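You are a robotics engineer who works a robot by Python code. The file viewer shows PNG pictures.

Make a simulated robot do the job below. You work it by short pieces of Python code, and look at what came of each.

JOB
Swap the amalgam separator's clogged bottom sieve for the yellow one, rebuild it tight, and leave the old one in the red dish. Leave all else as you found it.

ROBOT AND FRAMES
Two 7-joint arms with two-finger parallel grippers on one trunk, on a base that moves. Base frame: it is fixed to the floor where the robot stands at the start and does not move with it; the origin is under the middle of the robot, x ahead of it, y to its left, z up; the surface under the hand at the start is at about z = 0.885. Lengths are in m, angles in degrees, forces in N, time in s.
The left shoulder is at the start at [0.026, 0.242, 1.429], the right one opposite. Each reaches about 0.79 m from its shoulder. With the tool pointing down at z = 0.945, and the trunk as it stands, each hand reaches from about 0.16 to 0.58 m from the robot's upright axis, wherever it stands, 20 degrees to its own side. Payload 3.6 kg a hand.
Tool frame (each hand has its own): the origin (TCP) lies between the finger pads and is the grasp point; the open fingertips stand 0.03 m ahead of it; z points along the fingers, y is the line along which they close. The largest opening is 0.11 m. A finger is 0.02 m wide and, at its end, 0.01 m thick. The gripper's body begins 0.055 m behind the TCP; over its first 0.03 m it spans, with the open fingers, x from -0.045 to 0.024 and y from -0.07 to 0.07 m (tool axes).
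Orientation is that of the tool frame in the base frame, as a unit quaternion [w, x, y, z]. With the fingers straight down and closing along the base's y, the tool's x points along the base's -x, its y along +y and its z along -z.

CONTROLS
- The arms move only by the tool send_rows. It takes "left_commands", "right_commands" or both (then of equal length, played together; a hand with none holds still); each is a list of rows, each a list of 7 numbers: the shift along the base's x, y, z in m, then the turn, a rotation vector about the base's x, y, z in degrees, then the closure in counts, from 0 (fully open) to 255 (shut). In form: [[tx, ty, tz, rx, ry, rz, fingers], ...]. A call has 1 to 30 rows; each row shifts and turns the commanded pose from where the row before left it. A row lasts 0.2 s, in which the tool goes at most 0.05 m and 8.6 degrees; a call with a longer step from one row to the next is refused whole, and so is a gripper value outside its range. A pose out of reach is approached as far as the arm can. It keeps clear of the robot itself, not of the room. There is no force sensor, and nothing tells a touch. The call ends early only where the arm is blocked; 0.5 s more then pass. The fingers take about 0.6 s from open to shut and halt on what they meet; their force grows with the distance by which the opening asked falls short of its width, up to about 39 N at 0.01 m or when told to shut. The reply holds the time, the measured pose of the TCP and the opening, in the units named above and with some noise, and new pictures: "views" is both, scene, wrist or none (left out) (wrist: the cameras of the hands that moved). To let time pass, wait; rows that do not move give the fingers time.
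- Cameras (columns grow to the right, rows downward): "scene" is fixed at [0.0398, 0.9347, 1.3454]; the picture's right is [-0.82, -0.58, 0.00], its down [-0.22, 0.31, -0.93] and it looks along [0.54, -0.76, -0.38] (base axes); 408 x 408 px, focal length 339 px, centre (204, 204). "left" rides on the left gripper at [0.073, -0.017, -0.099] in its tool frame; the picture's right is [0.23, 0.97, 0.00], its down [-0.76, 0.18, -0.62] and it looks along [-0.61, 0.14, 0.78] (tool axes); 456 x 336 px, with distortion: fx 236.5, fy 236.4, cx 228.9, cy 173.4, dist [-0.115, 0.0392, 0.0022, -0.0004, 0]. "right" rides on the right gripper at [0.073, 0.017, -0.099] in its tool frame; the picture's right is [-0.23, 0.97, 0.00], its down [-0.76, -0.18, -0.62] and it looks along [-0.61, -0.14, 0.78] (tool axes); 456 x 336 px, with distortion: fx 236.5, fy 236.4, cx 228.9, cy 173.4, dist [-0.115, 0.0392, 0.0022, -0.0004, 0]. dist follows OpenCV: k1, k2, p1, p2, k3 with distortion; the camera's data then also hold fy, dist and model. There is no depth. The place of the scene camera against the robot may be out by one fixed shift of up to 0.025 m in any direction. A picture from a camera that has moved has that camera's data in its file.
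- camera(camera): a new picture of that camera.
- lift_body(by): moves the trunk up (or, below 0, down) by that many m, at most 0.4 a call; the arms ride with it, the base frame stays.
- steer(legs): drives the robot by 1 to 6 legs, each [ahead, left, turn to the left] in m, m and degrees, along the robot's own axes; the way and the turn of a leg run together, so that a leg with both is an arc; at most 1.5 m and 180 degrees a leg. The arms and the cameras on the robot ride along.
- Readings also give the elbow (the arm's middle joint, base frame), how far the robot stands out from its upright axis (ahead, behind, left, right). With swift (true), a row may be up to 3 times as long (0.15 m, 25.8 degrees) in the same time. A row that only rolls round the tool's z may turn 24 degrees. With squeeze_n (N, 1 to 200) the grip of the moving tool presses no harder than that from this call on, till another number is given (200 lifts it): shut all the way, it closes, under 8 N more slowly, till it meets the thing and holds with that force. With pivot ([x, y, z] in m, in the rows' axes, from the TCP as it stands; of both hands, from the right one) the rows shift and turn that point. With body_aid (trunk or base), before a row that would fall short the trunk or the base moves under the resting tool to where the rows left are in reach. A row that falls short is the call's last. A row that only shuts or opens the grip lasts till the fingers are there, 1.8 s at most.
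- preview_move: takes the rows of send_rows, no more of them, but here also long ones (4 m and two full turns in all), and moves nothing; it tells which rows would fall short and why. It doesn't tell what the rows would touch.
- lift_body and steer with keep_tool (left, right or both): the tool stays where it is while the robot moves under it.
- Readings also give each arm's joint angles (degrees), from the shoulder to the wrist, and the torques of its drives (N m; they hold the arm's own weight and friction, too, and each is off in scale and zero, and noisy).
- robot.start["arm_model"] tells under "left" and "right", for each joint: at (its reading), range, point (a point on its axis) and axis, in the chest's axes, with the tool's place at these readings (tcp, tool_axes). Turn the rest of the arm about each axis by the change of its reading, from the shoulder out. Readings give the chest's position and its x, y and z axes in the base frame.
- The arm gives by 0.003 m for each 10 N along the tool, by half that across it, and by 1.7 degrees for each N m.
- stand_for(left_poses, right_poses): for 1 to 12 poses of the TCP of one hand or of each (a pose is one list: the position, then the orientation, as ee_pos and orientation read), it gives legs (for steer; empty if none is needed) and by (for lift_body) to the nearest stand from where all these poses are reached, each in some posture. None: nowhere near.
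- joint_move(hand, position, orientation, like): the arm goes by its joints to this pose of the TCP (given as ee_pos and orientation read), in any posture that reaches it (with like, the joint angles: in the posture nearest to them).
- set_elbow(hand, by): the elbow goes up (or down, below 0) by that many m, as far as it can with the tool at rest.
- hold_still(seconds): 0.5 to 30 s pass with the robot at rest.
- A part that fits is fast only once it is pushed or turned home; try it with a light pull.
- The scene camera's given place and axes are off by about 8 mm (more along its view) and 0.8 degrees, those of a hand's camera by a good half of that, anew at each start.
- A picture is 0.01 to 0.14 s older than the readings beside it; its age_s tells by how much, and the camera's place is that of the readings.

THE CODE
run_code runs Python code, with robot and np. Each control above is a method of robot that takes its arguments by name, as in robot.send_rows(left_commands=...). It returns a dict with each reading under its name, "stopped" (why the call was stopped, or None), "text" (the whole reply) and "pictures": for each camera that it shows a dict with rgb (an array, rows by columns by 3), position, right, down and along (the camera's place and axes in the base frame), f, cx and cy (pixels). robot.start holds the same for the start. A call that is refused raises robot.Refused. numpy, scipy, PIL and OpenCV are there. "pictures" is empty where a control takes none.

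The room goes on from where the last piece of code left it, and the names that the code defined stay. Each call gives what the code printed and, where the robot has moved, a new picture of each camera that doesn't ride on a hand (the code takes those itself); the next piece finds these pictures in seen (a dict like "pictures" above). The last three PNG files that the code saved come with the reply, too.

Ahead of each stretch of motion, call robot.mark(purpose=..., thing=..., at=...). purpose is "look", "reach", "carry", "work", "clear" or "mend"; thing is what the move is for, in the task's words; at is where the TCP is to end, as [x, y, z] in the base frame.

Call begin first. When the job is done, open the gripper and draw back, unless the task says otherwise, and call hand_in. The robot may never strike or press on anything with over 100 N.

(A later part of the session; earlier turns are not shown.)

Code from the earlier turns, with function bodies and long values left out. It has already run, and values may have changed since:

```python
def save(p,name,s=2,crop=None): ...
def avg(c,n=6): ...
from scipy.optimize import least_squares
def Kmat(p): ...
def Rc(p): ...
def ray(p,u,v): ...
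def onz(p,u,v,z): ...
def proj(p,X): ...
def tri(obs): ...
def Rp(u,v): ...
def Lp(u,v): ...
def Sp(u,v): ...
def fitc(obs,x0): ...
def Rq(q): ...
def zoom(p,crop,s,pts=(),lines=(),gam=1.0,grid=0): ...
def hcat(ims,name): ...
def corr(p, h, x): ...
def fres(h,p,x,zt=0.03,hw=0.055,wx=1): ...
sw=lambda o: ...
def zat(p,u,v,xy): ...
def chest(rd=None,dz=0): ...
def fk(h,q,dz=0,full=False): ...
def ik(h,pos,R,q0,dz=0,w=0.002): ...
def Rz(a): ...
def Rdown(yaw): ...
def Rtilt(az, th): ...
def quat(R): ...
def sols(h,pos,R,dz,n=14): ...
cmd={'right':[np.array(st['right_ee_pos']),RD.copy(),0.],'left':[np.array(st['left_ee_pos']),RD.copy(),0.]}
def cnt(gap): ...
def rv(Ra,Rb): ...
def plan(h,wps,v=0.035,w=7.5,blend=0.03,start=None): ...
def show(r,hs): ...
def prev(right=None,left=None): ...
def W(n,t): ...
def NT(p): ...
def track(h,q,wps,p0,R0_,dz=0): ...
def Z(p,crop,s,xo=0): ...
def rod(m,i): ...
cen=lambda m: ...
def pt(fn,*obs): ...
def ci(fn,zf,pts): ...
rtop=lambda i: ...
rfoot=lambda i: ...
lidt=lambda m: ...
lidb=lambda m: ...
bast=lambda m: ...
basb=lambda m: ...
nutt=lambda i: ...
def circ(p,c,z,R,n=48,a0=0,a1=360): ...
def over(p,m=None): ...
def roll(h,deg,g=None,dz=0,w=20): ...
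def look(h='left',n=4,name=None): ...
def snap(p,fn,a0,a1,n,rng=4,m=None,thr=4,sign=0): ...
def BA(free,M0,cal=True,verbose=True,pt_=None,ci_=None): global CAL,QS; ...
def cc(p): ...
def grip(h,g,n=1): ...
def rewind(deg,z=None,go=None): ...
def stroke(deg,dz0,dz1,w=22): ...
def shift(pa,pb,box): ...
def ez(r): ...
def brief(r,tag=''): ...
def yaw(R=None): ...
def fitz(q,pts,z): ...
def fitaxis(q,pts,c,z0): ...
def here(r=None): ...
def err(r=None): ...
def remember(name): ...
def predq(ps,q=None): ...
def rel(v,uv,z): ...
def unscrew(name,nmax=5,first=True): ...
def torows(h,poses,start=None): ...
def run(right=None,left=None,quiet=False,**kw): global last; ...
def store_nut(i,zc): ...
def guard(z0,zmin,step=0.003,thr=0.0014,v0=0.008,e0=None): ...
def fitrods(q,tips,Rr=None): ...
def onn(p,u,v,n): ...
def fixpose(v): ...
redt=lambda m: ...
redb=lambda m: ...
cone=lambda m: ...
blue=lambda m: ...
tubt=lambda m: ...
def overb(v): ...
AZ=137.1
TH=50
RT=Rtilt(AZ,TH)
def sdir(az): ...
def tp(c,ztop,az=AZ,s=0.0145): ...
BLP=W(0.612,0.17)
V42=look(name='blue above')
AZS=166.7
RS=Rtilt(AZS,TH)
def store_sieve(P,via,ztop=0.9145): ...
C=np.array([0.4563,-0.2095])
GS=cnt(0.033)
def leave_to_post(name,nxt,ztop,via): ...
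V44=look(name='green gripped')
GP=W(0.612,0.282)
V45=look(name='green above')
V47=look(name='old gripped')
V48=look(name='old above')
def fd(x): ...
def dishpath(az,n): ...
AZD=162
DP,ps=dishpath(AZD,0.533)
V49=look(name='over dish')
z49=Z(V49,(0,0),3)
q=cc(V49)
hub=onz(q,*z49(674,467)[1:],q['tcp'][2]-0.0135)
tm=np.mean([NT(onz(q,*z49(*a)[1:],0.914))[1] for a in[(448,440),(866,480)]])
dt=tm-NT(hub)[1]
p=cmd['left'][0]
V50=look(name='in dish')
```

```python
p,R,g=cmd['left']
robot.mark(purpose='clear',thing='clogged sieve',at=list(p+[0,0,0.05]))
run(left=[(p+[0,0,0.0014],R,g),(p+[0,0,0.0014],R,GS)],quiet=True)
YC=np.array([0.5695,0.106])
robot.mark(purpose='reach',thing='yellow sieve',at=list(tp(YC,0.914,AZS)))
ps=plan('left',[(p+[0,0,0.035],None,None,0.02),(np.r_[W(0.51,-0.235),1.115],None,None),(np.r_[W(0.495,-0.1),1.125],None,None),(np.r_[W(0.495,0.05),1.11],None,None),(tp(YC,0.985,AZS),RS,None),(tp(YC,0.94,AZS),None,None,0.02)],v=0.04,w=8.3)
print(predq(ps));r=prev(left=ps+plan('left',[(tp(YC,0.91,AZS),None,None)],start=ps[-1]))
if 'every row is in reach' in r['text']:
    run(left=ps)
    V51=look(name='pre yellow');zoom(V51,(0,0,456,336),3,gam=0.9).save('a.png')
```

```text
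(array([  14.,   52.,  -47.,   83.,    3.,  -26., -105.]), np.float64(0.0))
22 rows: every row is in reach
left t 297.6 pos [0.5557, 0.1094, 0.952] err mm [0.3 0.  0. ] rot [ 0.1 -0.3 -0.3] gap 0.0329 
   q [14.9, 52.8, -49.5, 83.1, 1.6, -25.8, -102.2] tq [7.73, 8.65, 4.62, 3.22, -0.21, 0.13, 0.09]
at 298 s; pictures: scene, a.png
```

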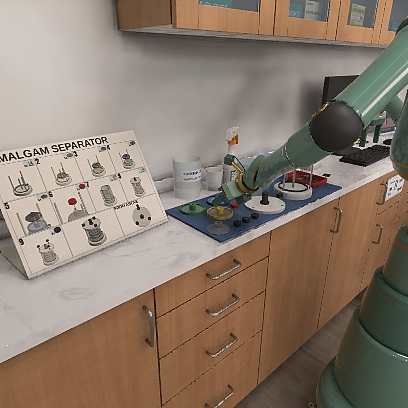

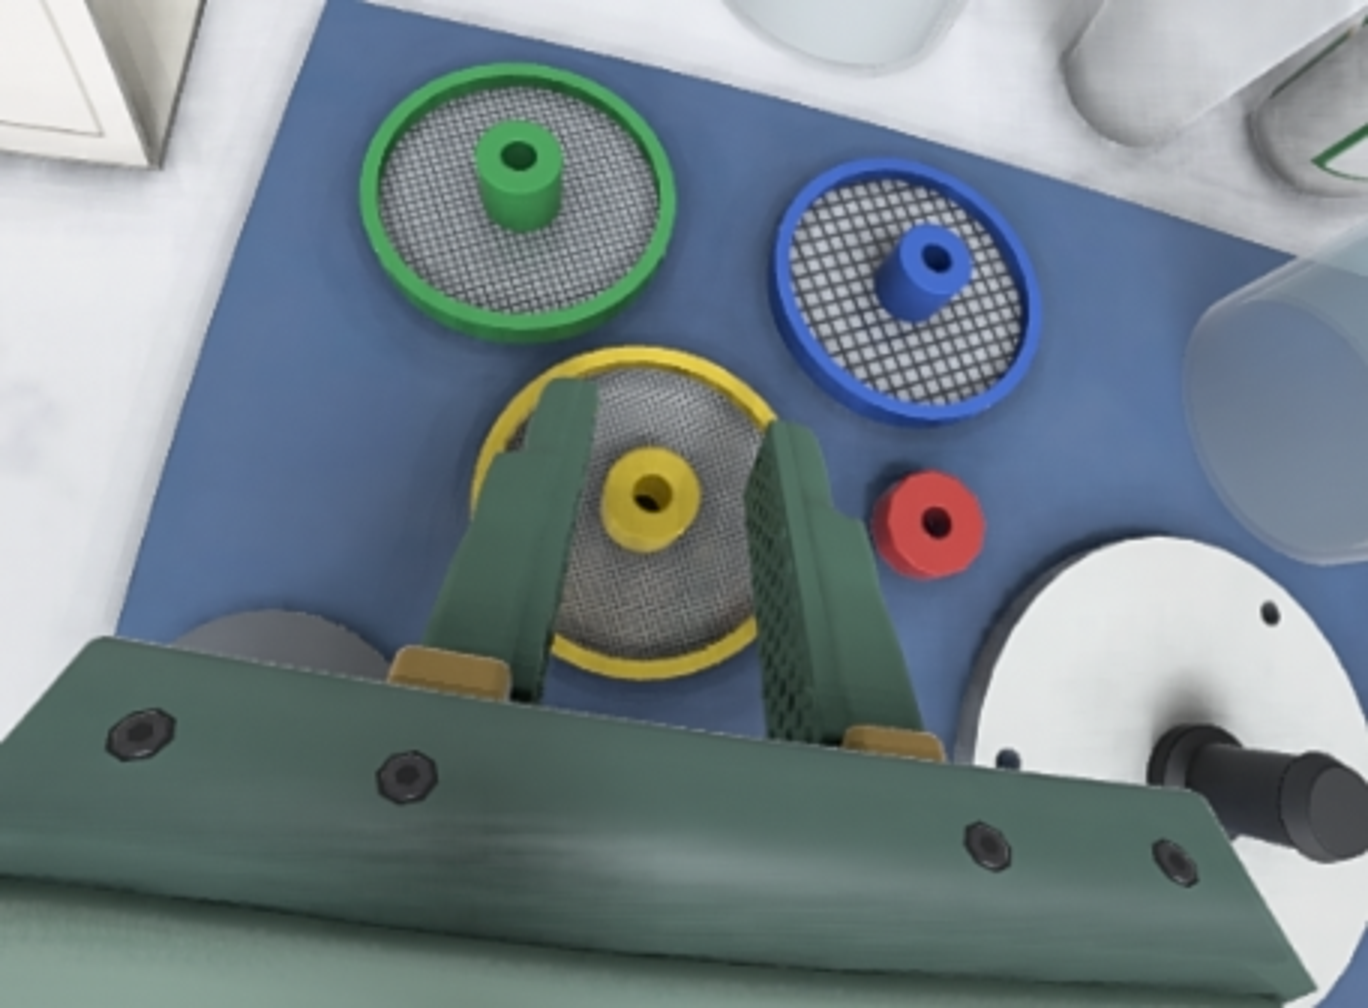

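```python
z51=Z(V51,(0,0),3)
def grab_sieve(v,uv,zt=0.9128,z=0.9255):
    X,d=rel(v,uv,zt);dd=0.0145*sdir(AZS)+d[:2];print('hub',X,'corr',dd*1000)
    p=cmd['left'][0]
    ps=plan('left',[(np.r_[p[:2]+dd*0.9,z],None,None,0.008)]);run(left=ps+[ps[-1],(ps[-1][0],ps[-1][1],255)])
    return look()
V52=grab_sieve(V51,z51(653,494)[1:])
for b in[(208,137,243,178),(152,99,284,128)]: print(shift(V48,V52,b))
zoom(V52,(90,30,370,250),4,gam=0.9,grid=10).save('a.png')
```

```text
hub [0.5722 0.1066 0.9128] corr [2.3908 0.5164]
left t 299.3 pos [0.5584, 0.1111, 0.9257] err mm [0.8 1.2 0.2] rot [-0.  -0.3 -0.3] gap 0.0208 
   q [14.6, 48.7, -48.6, 76.2, -3.4, -21.3, -102.4] tq [7.91, 9.28, 4.34, 3.67, -0.24, 0.06, 0.08]
(array([-0.45,  3.03]), 0.414)
(array([-9.44, 88.65]), 0.245)
at 299 s; pictures: scene, a.png
```

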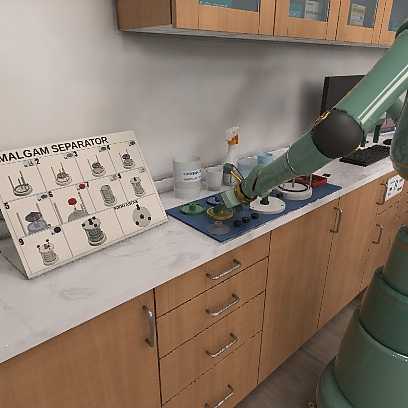

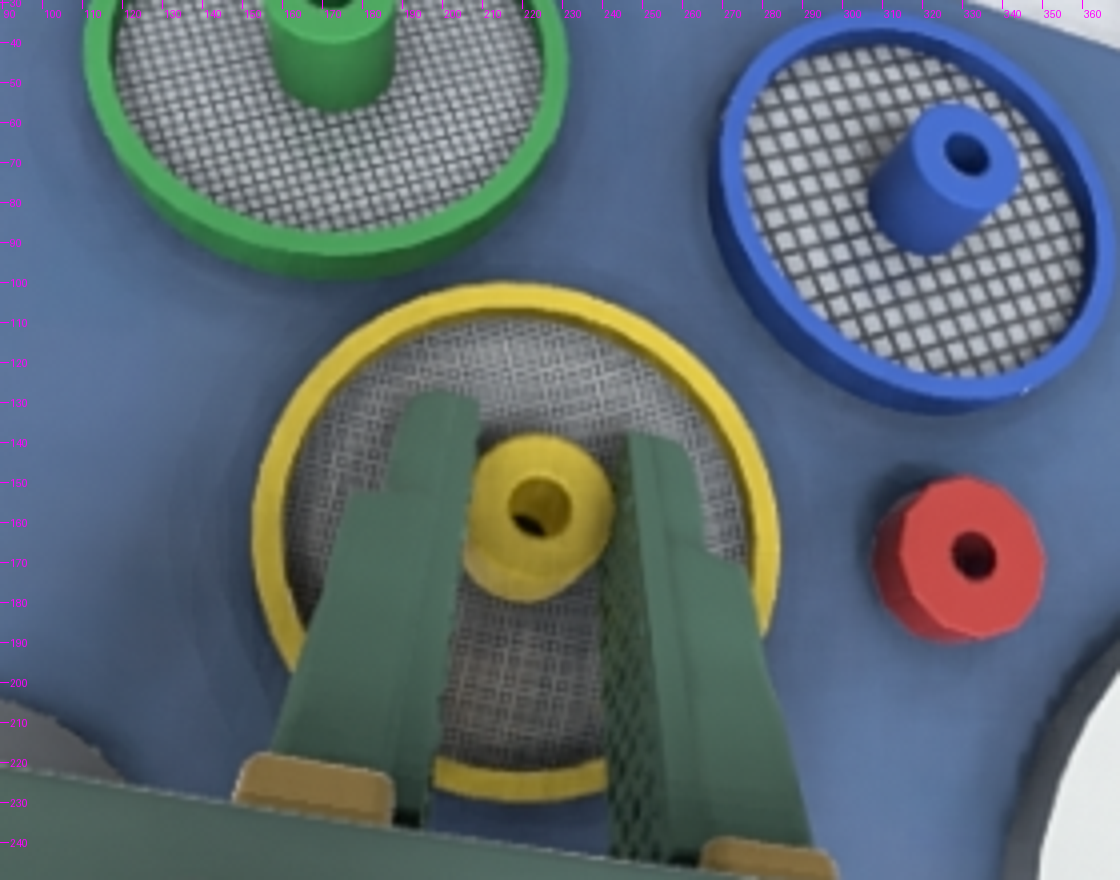

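```python
def bore_off(v,tips,bore,crop=(90,30),s=4,dz=0.0132):
    zz=Z(v,crop,s);q=cc(v);f,e=fitrods(q,[zz(*t) for t in tips])
    b=onz(q,*zz(*bore)[1:],q['tcp'][2]-dz)
    # carry the bore down its own axis to the sieve's underside
    ax=q['Rt']@RT.T@[0,0,-1.];b=b+ax*0.0225
    d=f[:2]-b[:2];print('post minus bore mm',(d*1000).round(2),'phi %.2f'%f[2],'underside above tip mm %.1f'%((b[2]-(f[3]-0.0405))*1000),e);return d
bore_off(V42,[(902,767),(106,639),(617,110)],(541,504));bore_off(V45,[(904,767),(90,641),(609,101)],(540,507));bore_off(V48,[(903,763),(114,638),(618,110)],(541,506))
def to_post(name,ztop,via):
    robot.mark(purpose='carry',thing=name,at=list(tp(C,ztop)))
    p=cmd['left'][0];e=np.array([0.4462,-0.1995])
    ps=plan('left',[(p+[0,0,0.03],None,None,0.015),(np.r_[via,1.07],Rtilt(AZ+20,TH),None),(np.r_[W(0.47,0.01),1.118],Rtilt(AZ+8,TH),None),(np.r_[e,1.116],RT,None),(np.r_[e,1.075],None,None,0.016),(np.r_[e,1.059],None,None,0.008)],v=0.035,w=8.3)
    run(left=ps);v=look(name=name+' above');zoom(v,(90,30,370,250),4,gam=0.8,grid=10).save('a.png');return v
V53=to_post('yellow sieve',0.937,W(0.5,0.16))
```

```text
post minus bore mm [-1.11  0.42] phi 197.17 underside above tip mm 3.3 [-0.4  0.1  0.2  0.3  0.2 -0.5]
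post minus bore mm [-0.48  1.24] phi 197.32 underside above tip mm 1.0 [-0.4  0.1  0.2  0.3  0.2 -0.4]
post minus bore mm [-0.81 -0.49] phi 197.17 underside above tip mm 4.0 [-0.3 -0.1  0.1  0.3  0.3 -0.3]
left t 303.6 pos [0.4462, -0.2002, 1.0601] err mm [-0.  -0.7  1.1] rot [ 0.3 -0.1 -0.5] gap 0.0208 
   q [30.6, 34.8, -66.5, 111.4, 23.2, -61.7, -116.4] tq [9.35, 1.59, 4.49, 5.22, -0.51, 0.4, 0.11]
at 304 s; pictures: scene, a.png
```

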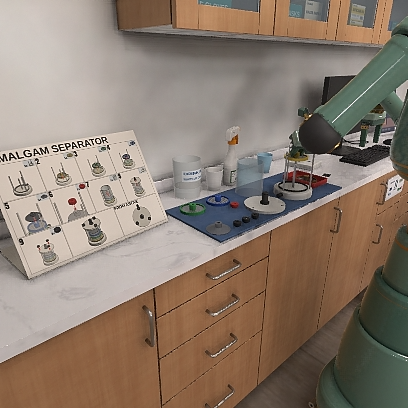

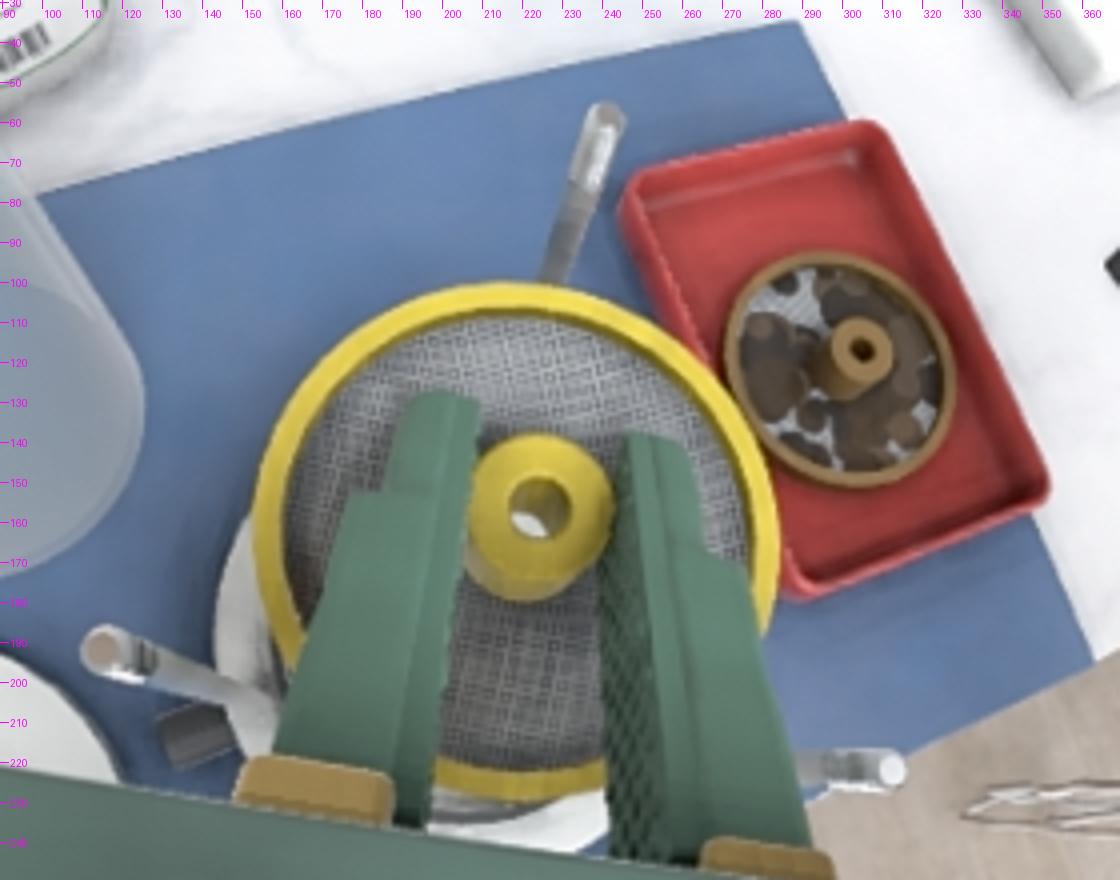

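```python
d=bore_off(V53,[(892,771),(100,650),(606,116)],(540,508))
def enter(d,tgt=(-0.0004,0.0002),dz=0.011):
    p,R,g=cmd['left'];dd=d-np.array(tgt);p=p+np.r_[dd,0]
    run(left=[(p+[0,0,-0.001],R,g)]+[(p+[0,0,-0.001-(dz-0.001)*k/4],R,g) for k in range(1,5)])
    v=look();zoom(v,(90,30,370,250),4,gam=0.8,grid=10).save('a.png');return v
V54=enter(d)
```

```text
post minus bore mm [-0.75  1.26] phi 197.23 underside above tip mm 4.2 [-0.2 -0.   0.1  0.1  0.1 -0.2]
left t 305.5 pos [0.4457, -0.1973, 1.0489] err mm [-0.2  1.1  0.9] rot [ 0.3 -0.1 -0.5] gap 0.0208 
   q [29.8, 34.6, -67.0, 109.9, 21.2, -59.6, -116.5] tq [8.59, 1.84, 4.83, 5.53, -0.61, 0.35, 0.15]
at 306 s; pictures: scene, a.png
```

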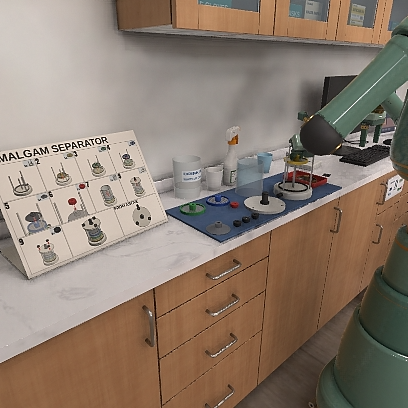

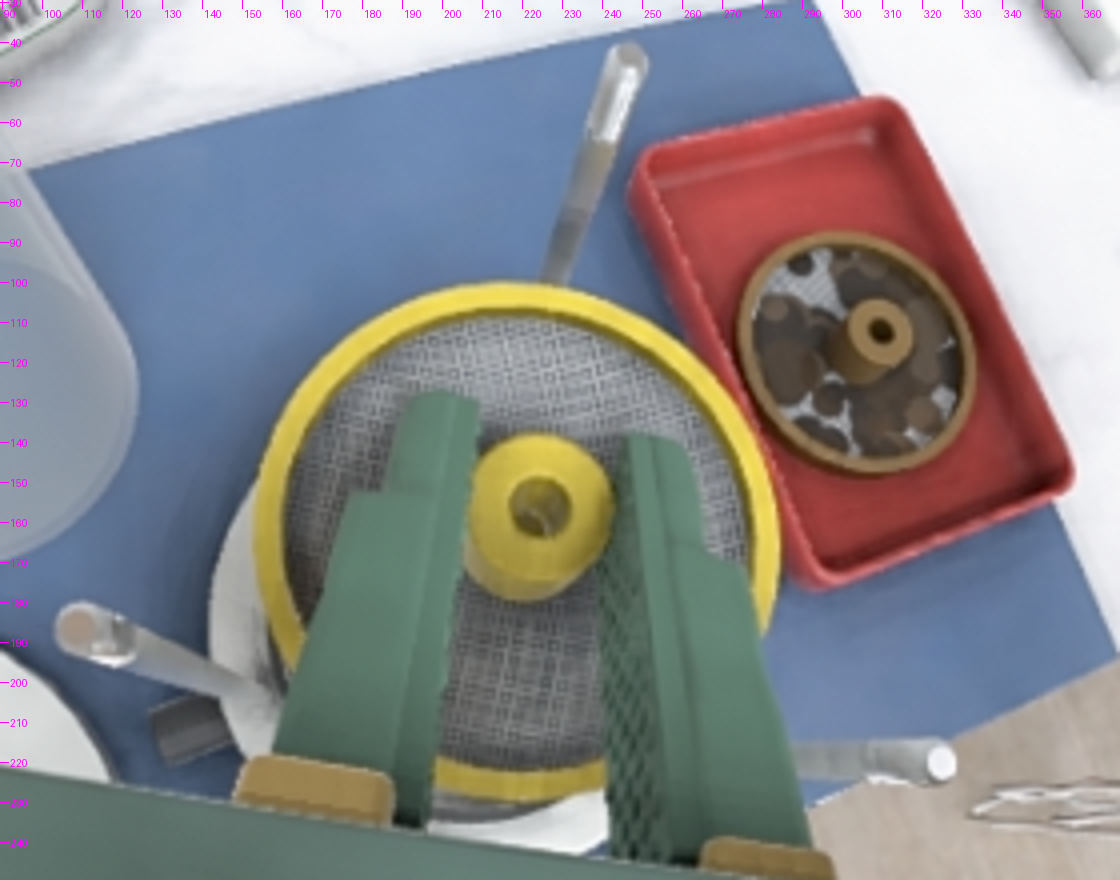

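```python
def slide(zseat,xy=(0.4464,-0.1992),press=0.003):
    run(left=plan('left',[(np.r_[xy,zseat+0.025],None,None,0.011),(np.r_[xy,zseat+0.005],None,None,0.007)]))
    if err()[2]>0.003: raise RuntimeError('held up early')
    run(left=plan('left',[(np.r_[xy,zseat-0.0005-press],None,None,0.003)]))
    return look()
V55=slide(0.9497)
hcat([zoom(v,(100,50,330,260),3.3,gam=0.8,grid=10) for v in(V47,V55)],'a.png')
```

```text
left t 307.9 pos [0.4455, -0.1994, 0.9546] err mm [-0.9 -0.2 -0.1] rot [ 0.2 -0.1 -0.6] gap 0.0208 
   q [24.2, 28.7, -68.0, 91.7, 6.1, -42.4, -117.7] tq [8.01, 0.11, 3.87, 6.01, -0.43, 0.32, 0.16]
left t 308.7 pos [0.4459, -0.2004, 0.9498] err mm [-0.5 -1.2  3.6] rot [ 0.1 -0.2 -0.2] gap 0.0208 
   q [23.8, 28.3, -67.9, 90.3, 4.5, -40.7, -117.5] tq [5.21, 0.13, 0.93, 3.47, 0.22, 0.09, 0.09]
at 309 s; pictures: scene, a.png
```

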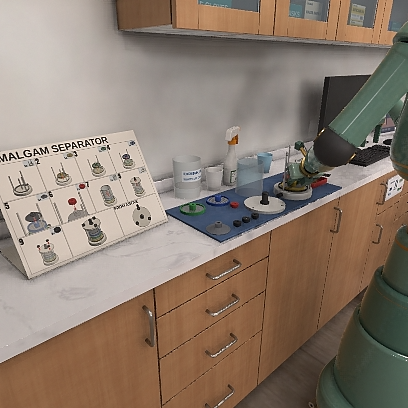

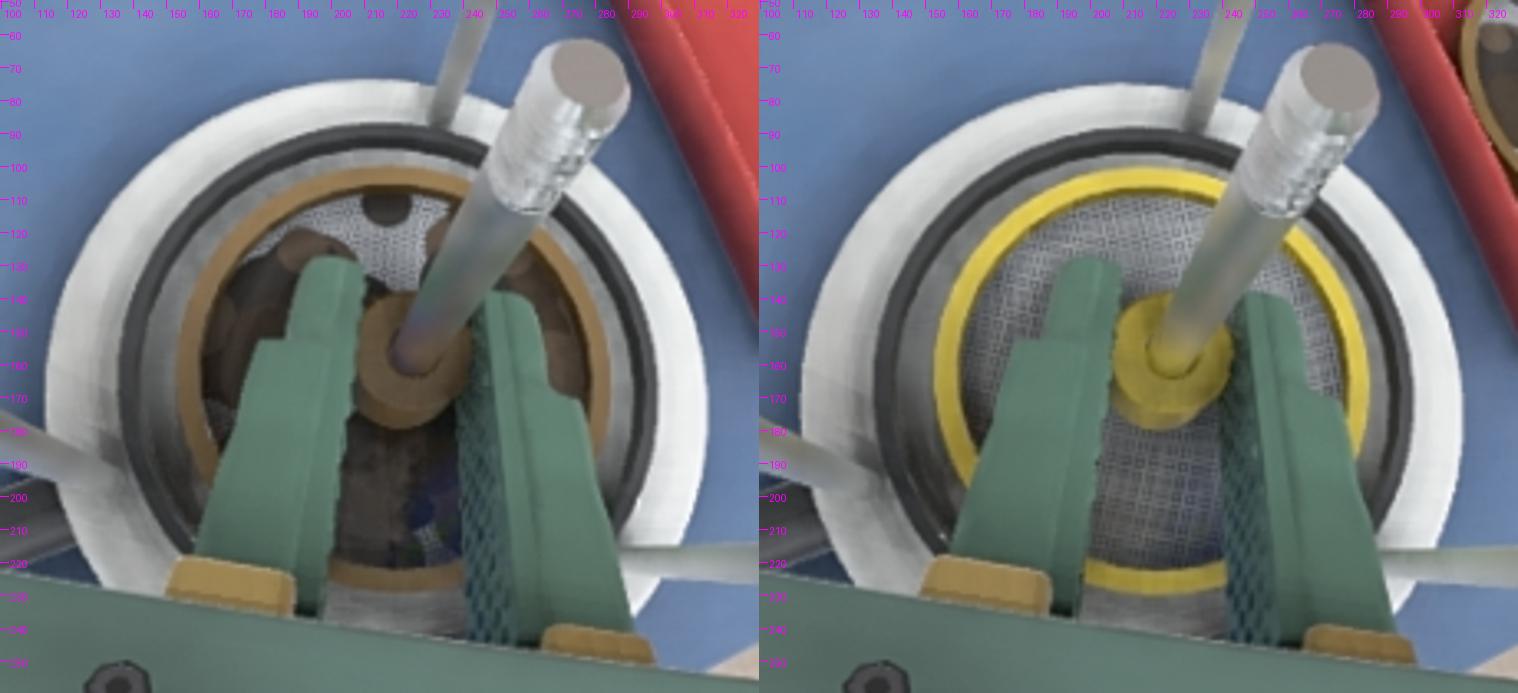

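```python
def circfit3(v,fn,arcs,Rfix,z0,rng=4):
    q=cc(v);pts=sum([snap(v,fn,a,b,n,rng=rng) for a,b,n in arcs],[])
    r=least_squares(lambda x:[(np.linalg.norm(onz(q,u,w,x[2])[:2]-x[:2])-Rfix)*1000 for _,u,w in pts],[*C,z0],loss='soft_l1',f_scale=0.2)
    return r.x-q['tcp'],np.median(np.abs(r.fun)),pts
out=[];ims=[]
for v in(V47,V55):
    q=cc(v);c0=onz(q,224.7,156.3,0.9365)[:2]
    b,e1,p1=circfit3(v,lambda m:(c0,0.9135,0.0687),[(-28,62,14),(-125,-85,8)],0.0687,0.9135,5)
    s,e2,p2=circfit3(v,lambda m:(c0,0.9255,0.0413),[(-50,60,14),(-130,-90,8)],0.0413,0.9255,2.5)
    print('base',b*1000,round(e1,2),'rim',s*1000,round(e2,2),'rim above base mm %.2f'%((s[2]-b[2])*1000))
    ims.append(zoom(v,(100,50,330,260),3.3,gam=0.8,pts=[o[1:] for o in p1+p2]))
hcat(ims,'a.png');hcat([zoom(v,(240,50,300,120),11,gam=0.8,grid=10) for v in(V47,V55)],'b.png')
```

```text
base [ 10.8951 -11.1117 -35.9005] 0.04 rim [ 11.0423 -10.1976 -23.3181] 0.08 rim above base mm 12.58
base [ 10.954  -10.3838 -36.1772] 0.05 rim [ 10.9523 -10.059  -23.0798] 0.05 rim above base mm 13.10
at 309 s; pictures: a.png, b.png
```

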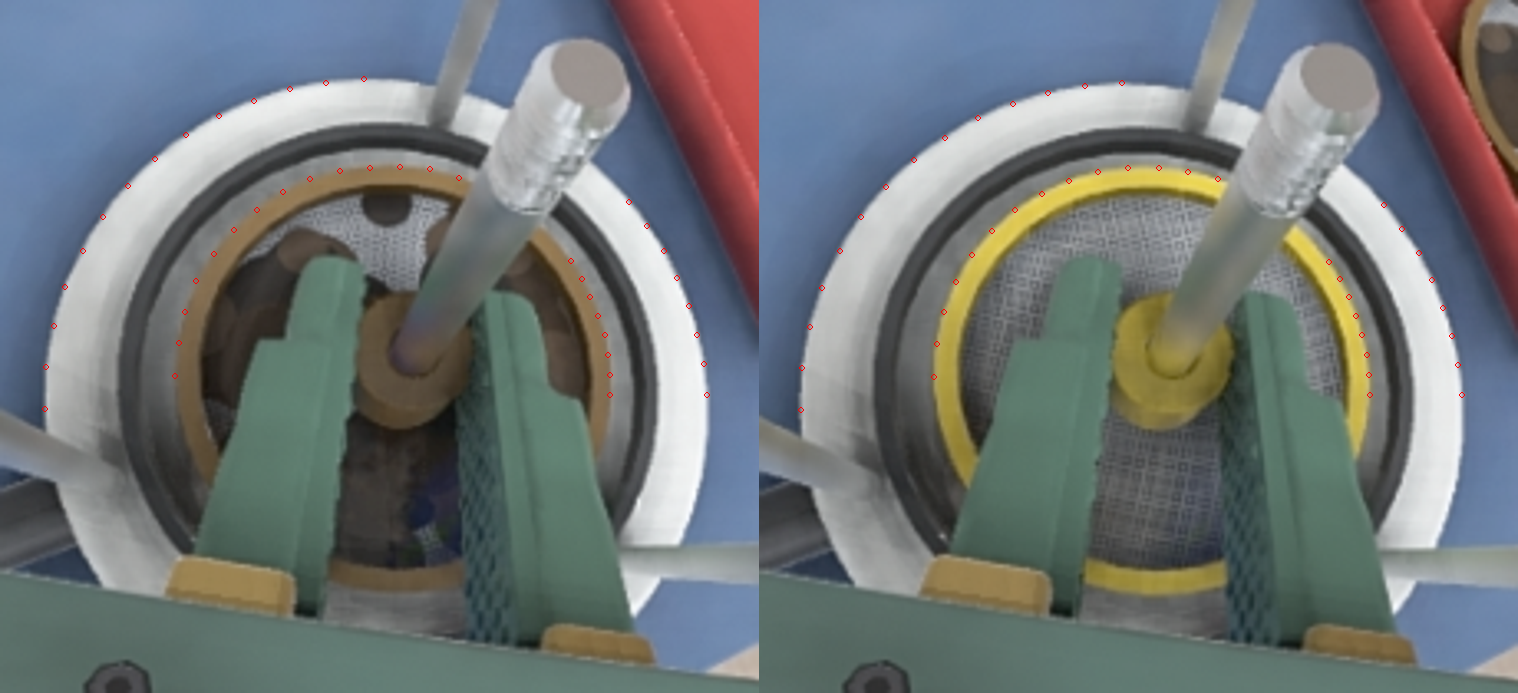

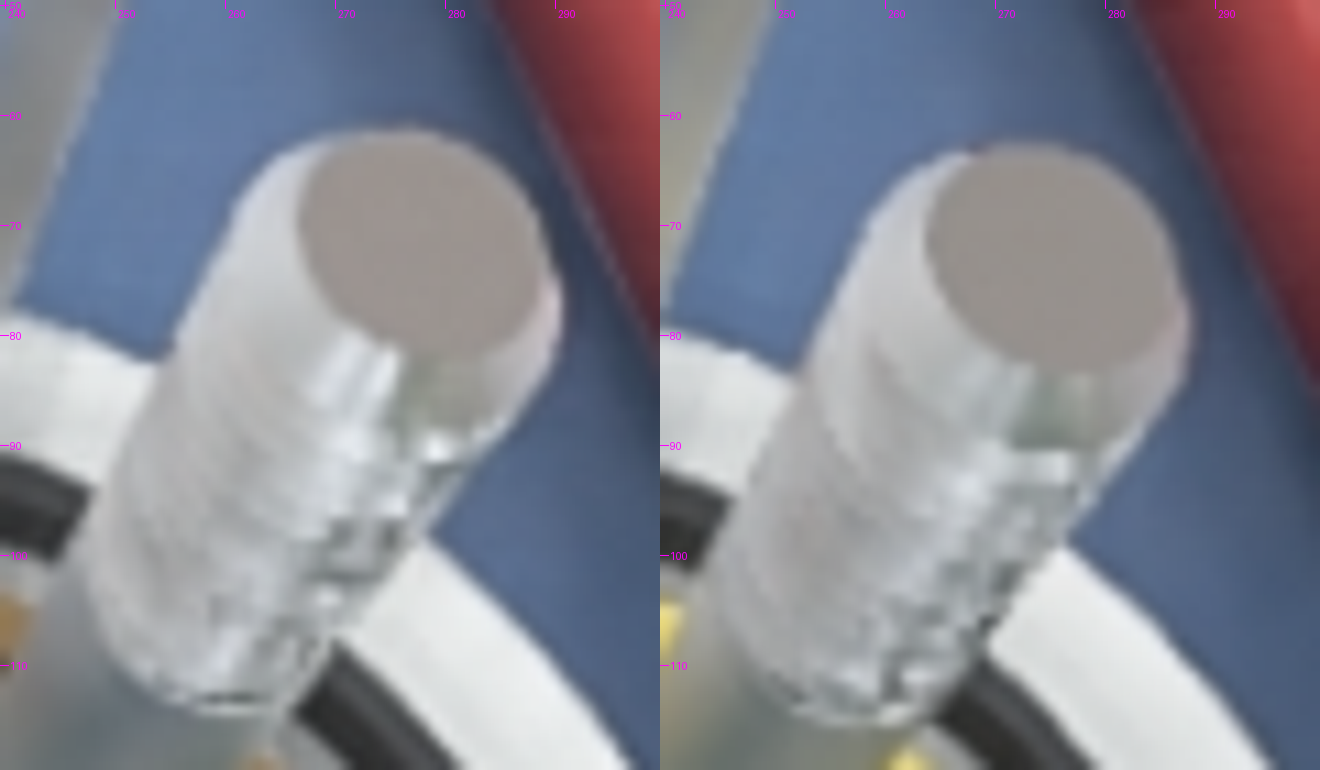

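```python
def seat_report(v,zr=0.9255):
    q=cc(v);c0=onz(q,224.7,156.3,q['tcp'][2]-0.0132)[:2]
    b,e1,p1=circfit3(v,lambda m:(c0,0.9135,0.0687),[(-28,62,14),(-125,-85,8)],0.0687,0.9135,5)
    s,e2,p2=circfit3(v,lambda m:(c0,q['tcp'][2]-0.0235,0.0413),[(-50,60,14),(-130,-90,8)],0.0413,zr,2.5)
    print('base',b*1000,round(e1,2),'rim',s*1000,round(e2,2),'rim above base mm %.2f'%((s[2]-b[2])*1000))
robot.mark(purpose='work',thing='yellow sieve: press home',at=list(here()))
p,R,g=cmd['left']
run(left=[(p+[0,0,-0.003],R,g)]);seat_report(look())
run(left=[(p+[0,0,0.002],R,g),(p+[0,0,0.0052],R,g)]);seat_report(look())
```

```text
left t 309.2 pos [0.4458, -0.2003, 0.9499] err mm [-0.6 -1.1  6.7] rot [-0.  -0.3 -0.3] gap 0.0208 
   q [23.9, 28.2, -67.9, 90.1, 4.4, -40.5, -117.4] tq [3.01, 2.5, -0.47, 1.47, 0.83, -0.38, 0.1]
base [ 10.9546 -10.3168 -36.0433] 0.06 rim [ 10.9879 -10.0836 -23.049 ] 0.04 rim above base mm 12.99
left t 309.9 pos [0.4458, -0.1995, 0.952] err mm [-0.6 -0.3  0.6] rot [ 0.2 -0.  -0.3] gap 0.0208 
   q [24.3, 28.5, -68.2, 90.9, 5.6, -41.7, -117.5] tq [8.81, 1.21, 3.58, 5.42, -0.38, 0.26, 0.1]
base [ 10.6505 -10.2873 -36.5329] 0.08 rim [ 10.7118  -9.8114 -23.2617] 0.05 rim above base mm 13.27
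at 310 s; pictures: scene
```

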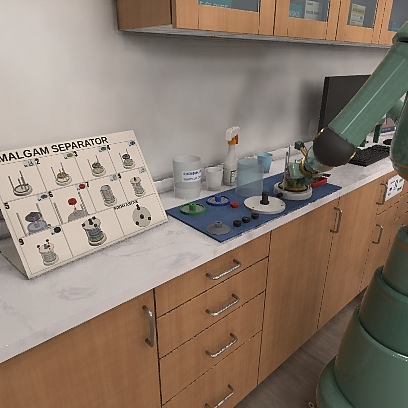

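```python
last=robot.hold_still(seconds=0.5);brief(last);seat_report(look())
```

```text
t 310.4 pos [0.446, -0.1995, 0.9523] err [-0.4 -0.3  0.9] gap 0.0208 q7 -117.6 tq [8.67, 0.64, 4.04, 5.57, -0.46, 0.37, 0.13]
base [ 10.3905 -10.2643 -37.4586] 0.06 rim [ 10.7848  -9.905  -23.2736] 0.06 rim above base mm 14.19
at 310 s; pictures: scene
```

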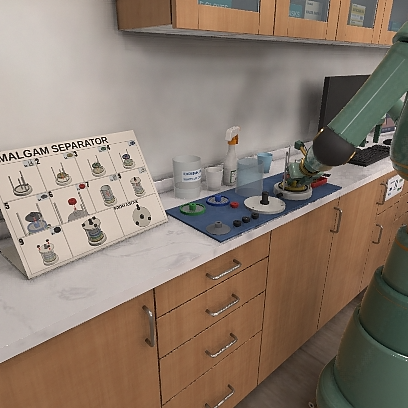

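```python
p,R,g=cmd['left']
run(left=[(p+[0,0,-0.0038],R,g),(p+[0,0,-0.0038],R,g)])
def post_to_store(name,nxt,P,via):
    p,R,g=cmd['left']
    robot.mark(purpose='clear',thing=name,at=list(np.r_[p[:2],1.09]))
    run(left=[(p+[0,0,0.001],R,g),(p+[0,0,0.001],R,GS)],quiet=True)
    v0=look()
    up=plan('left',[(p+[0,0,0.012],None,None,0.008),(np.r_[p[:2]+0.002*sdir(AZ),1.06],None,None,0.022)])
    run(left=up,quiet=True);v1=look()
    robot.mark(purpose='reach',thing=nxt,at=list(tp(P,0.9135,AZS)))
    ps=plan('left',[(tp(C,1.095,s=0.028),None,None,0.025),(np.r_[W(0.468,0.02),1.112],Rtilt(AZ+9,TH),None),(np.r_[via,1.06],Rtilt(AZ+22,TH),None),(tp(P,0.97,AZS),RS,None),(tp(P,0.94,AZS),None,None,0.015)],v=0.036,w=8.3)
    run(left=ps+[ps[-1]]);v=look(name='pre '+nxt);zoom(v1,(60,0,400,260),3,gam=0.8).save('b.png');zoom(v,(0,0,456,336),3,gam=0.9).save('a.png');return v
V56=post_to_store('yellow sieve','green sieve',GP+[0.0005,0.0015],W(0.52,0.19))
```

```text
left t 311.0 pos [0.4466, -0.1983, 0.9503] err mm [0.2 0.9 2.7] rot [ 0.1 -0.1 -0.4] gap 0.0208 
   q [24.0, 28.4, -68.1, 90.4, 4.6, -40.6, -117.4] tq [7.45, 1.33, 2.53, 3.98, -0.02, 0.23, 0.06]
left t 317.1 pos [0.6461, 0.139, 0.9528] err mm [-0.6  0.5  0.8] rot [ 0.3  0.1 -0.2] gap 0.0329 
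   q [36.6, 47.1, -66.5, 56.3, 25.9, -9.5, -127.1] tq [10.53, 7.8, 4.57, 2.21, -0.23, 0.35, 0.15]
at 317 s; pictures: scene, b.png, a.png
```

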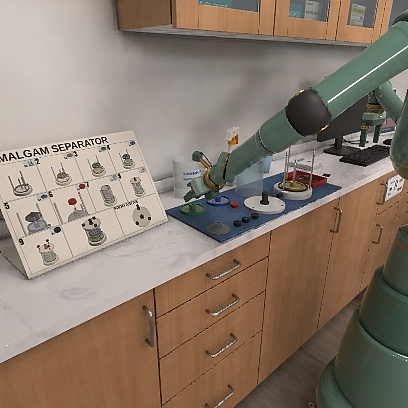

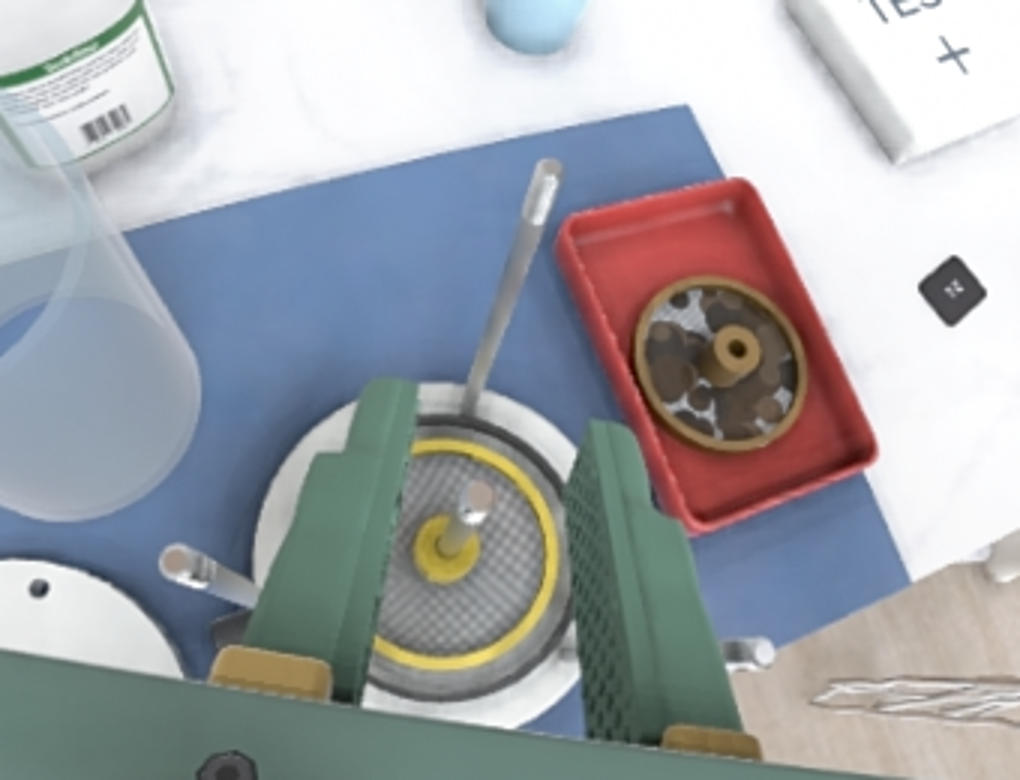

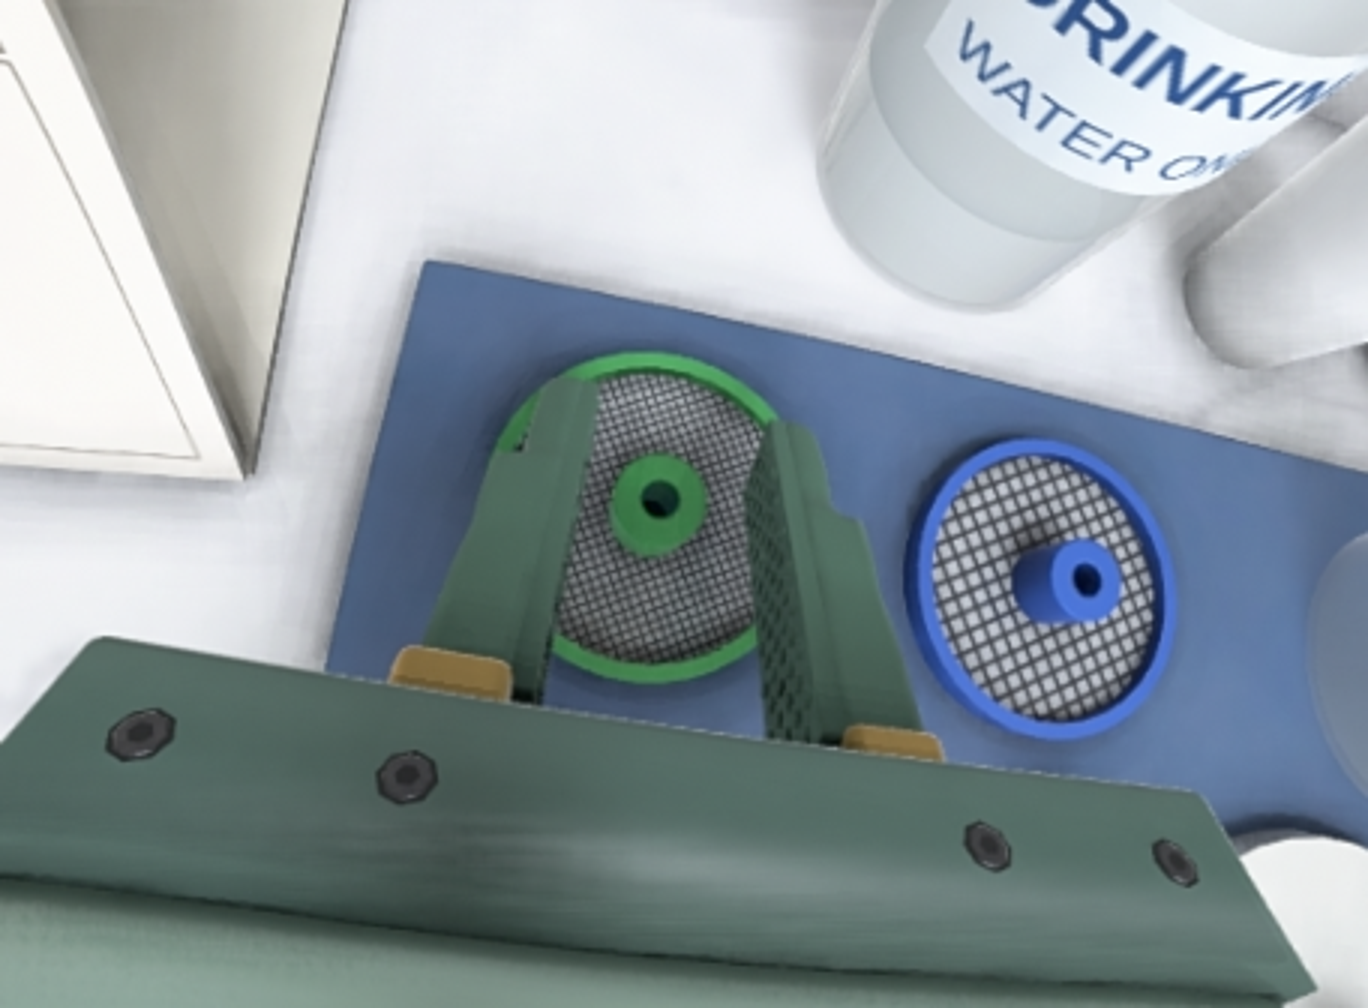

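```python
V57=grab_sieve(V56,Z(V56,(0,0),3)(660,499)[1:],z=0.925)
def to_post(name,ztop,via):
    robot.mark(purpose='carry',thing=name,at=list(tp(C,ztop)))
    p=cmd['left'][0];e=np.array([0.4459,-0.199])
    ps=plan('left',[(p+[0,0,0.035],None,None,0.015),(np.r_[via,1.075],Rtilt(AZ+20,TH),None),(np.r_[W(0.47,0.01),1.118],Rtilt(AZ+8,TH),None),(np.r_[e,1.116],RT,None),(np.r_[e,1.075],None,None,0.016),(np.r_[e,1.059],None,None,0.008)],v=0.035,w=8.3)
    run(left=ps+[ps[-1]]);v=look(name=name+' above');zoom(v,(90,30,370,250),4,gam=0.8,grid=10).save('a.png');return v
V58=to_post('green sieve',0.959,W(0.53,0.19))
```

```text
hub [0.6612 0.1347 0.9128] corr [ 1.0162 -0.9641]
left t 318.8 pos [0.6468, 0.138, 0.9267] err mm [-0.8  0.4  1.7] rot [ 0.3  0.1 -0.2] gap 0.0199 
   q [37.2, 41.8, -68.5, 46.3, 23.8, -3.2, -128.5] tq [11.27, 7.09, 3.57, 1.33, 0.0, 0.37, 0.15]
left t 323.6 pos [0.4456, -0.1994, 1.0575] err mm [-0.3 -0.4 -1.5] rot [-0.1  0.1 -0.4] gap 0.0201 
   q [30.2, 35.0, -66.6, 111.3, 22.3, -60.7, -116.1] tq [9.25, 0.85, 4.67, 5.16, -0.58, 0.33, 0.13]
at 324 s; pictures: scene, a.png
```

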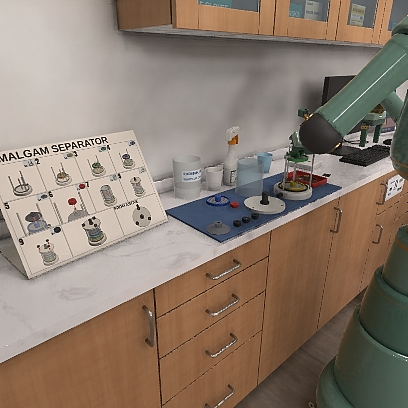

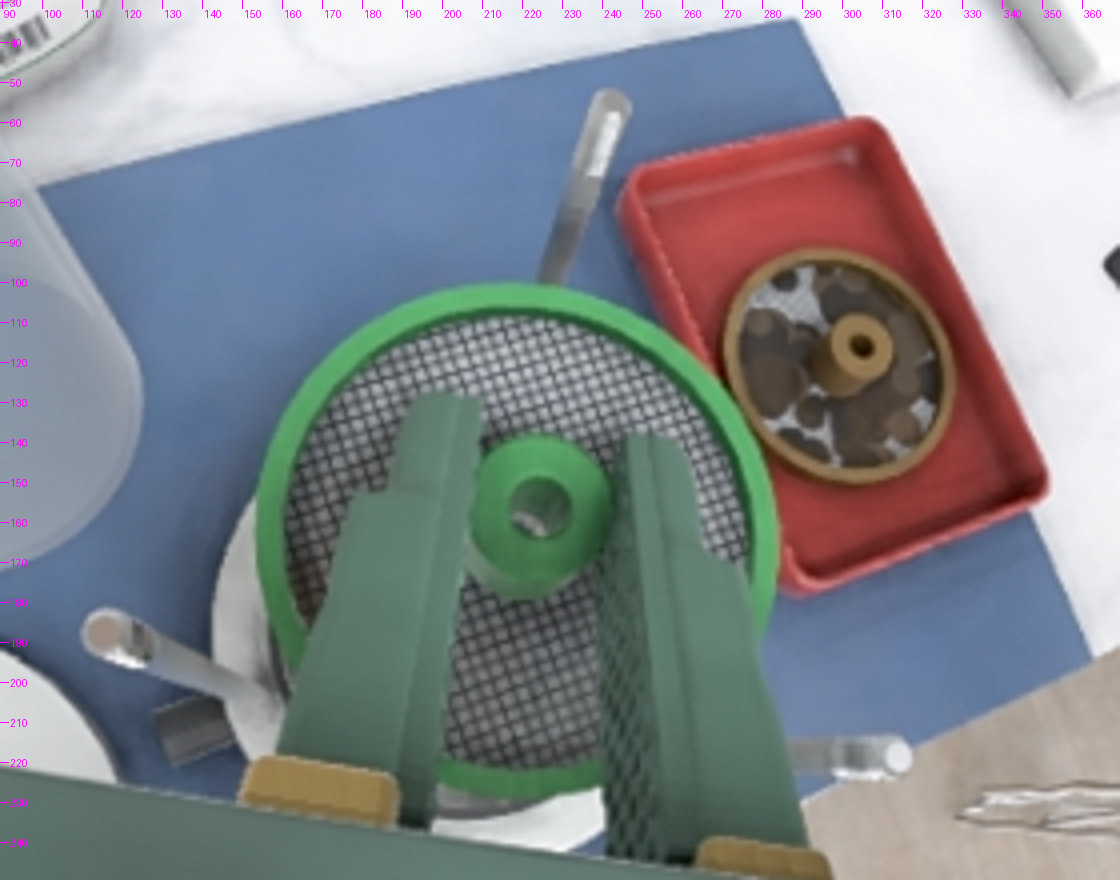

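```python
d=bore_off(V58,[(897,757),(103,632),(611,103)],(540,507),dz=0.014)
V59=enter(d,dz=0.010)
if err()[2]<0.002:
    V60=slide(0.9725,press=0.002)
    hcat([zoom(v,(100,50,330,260),3.3,gam=0.8,grid=10) for v in(V44,V60)],'b.png')
    for v in(V44,V60): seat_report(v,0.948)
```

```text
post minus bore mm [0.36 0.28] phi 197.31 underside above tip mm 2.6 [-0.2 -0.   0.1  0.2  0.2 -0.2]
left t 324.9 pos [0.447, -0.1989, 1.0501] err mm [0.3 0.  1.1] rot [-0.1  0.1 -0.4] gap 0.0201 
   q [29.9, 34.7, -67.0, 109.7, 21.1, -58.9, -116.4] tq [8.6, 1.94, 4.75, 5.15, -0.6, 0.34, 0.14]
left t 326.9 pos [0.4463, -0.1985, 0.9785] err mm [-0.1  0.7  1. ] rot [ 0.2 -0.  -0.3] gap 0.0196 
   q [25.4, 30.5, -67.9, 96.5, 9.8, -46.4, -117.7] tq [9.5, 0.72, 4.21, 5.65, -0.4, 0.26, 0.1]
left t 327.8 pos [0.4464, -0.2, 0.9729] err mm [-0.  -0.8  2.9] rot [ 0.1 -0.4 -0.3] gap 0.0196 
   q [24.9, 30.0, -67.9, 95.1, 8.1, -44.9, -117.5] tq [6.05, 2.32, 2.71, 3.78, 0.14, 0.06, 0.21]
base [ 11.9258 -10.8912 -57.568 ] 0.07 rim [ 11.0884  -9.9495 -22.8597] 0.09 rim above base mm 34.71
base [ 11.0284 -10.633  -58.1656] 0.05 rim [ 11.126  -10.1652 -23.2566] 0.1 rim above base mm 34.91
at 328 s; pictures: scene, a.png, b.png
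```

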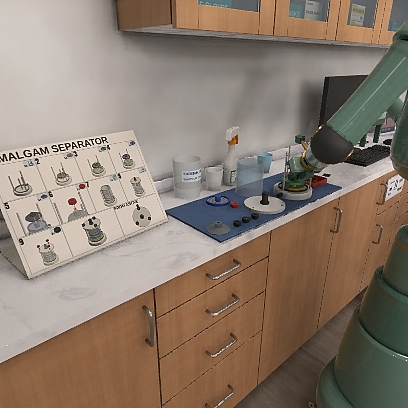

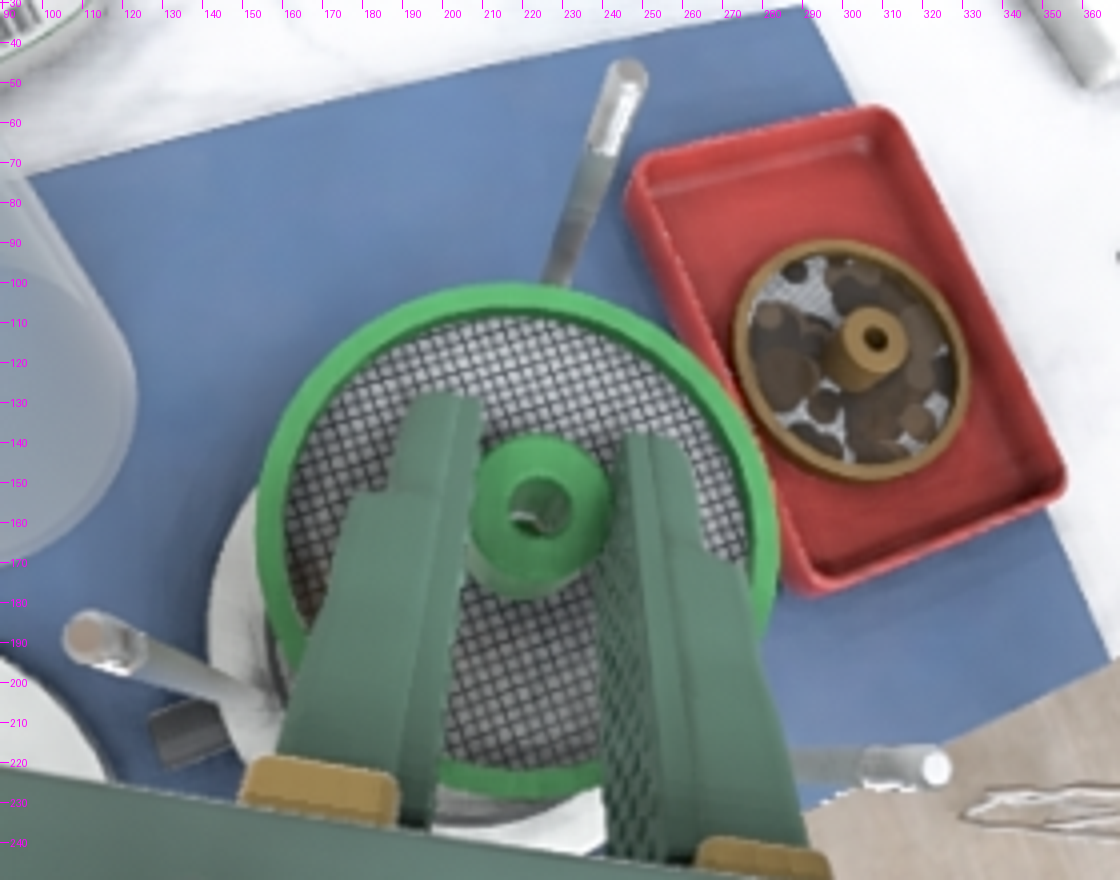

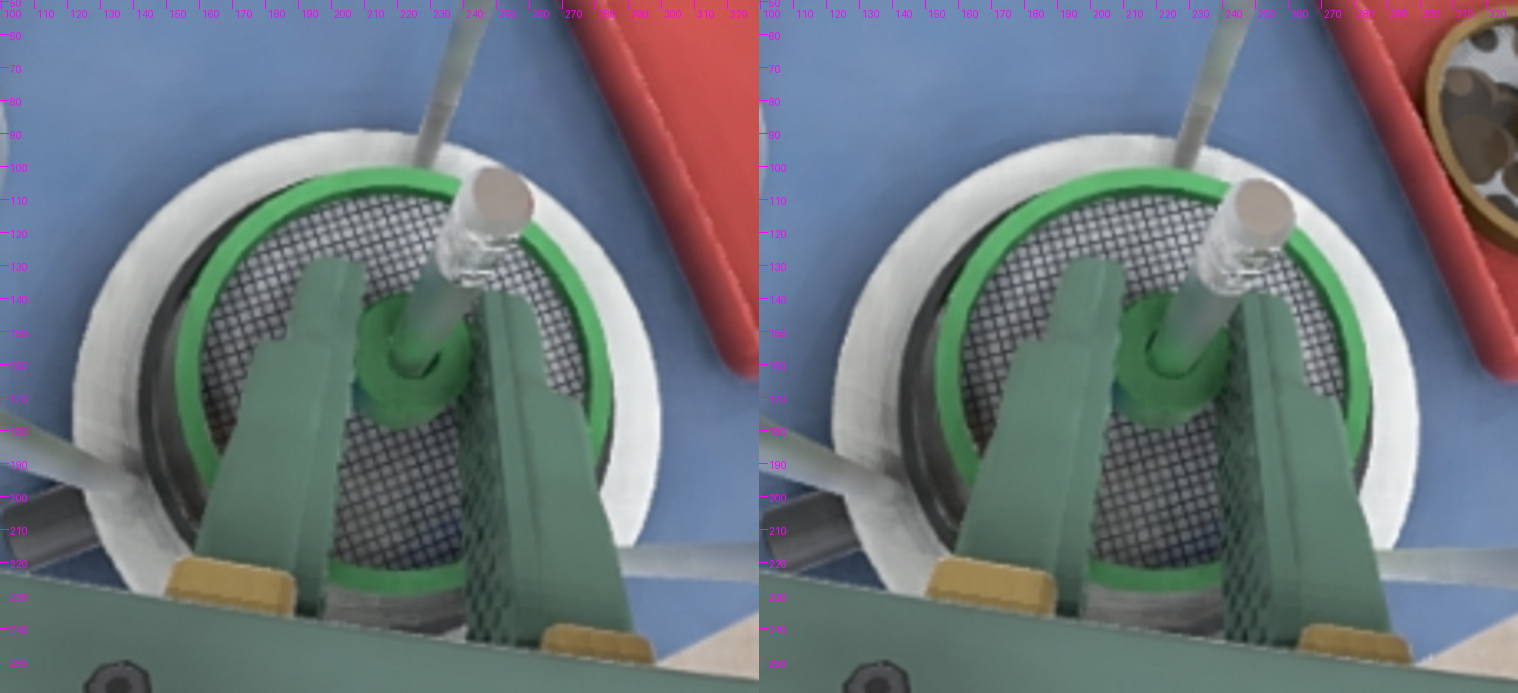

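```python
V61=post_to_store('green sieve','blue sieve',BLP+[0.0,0.0],W(0.52,0.14))
```

```text
left t 333.3 pos [0.6199, 0.0299, 0.9502] err mm [-0.6  1.9 -1.8] rot [ 0.1  0.1 -0.4] gap 0.0336 
   q [29.9, 39.3, -56.9, 69.4, 10.6, -29.5, -110.6] tq [11.02, 5.63, 4.6, 3.46, -0.42, 0.3, 0.09]
at 333 s; pictures: scene, b.png, a.png
```

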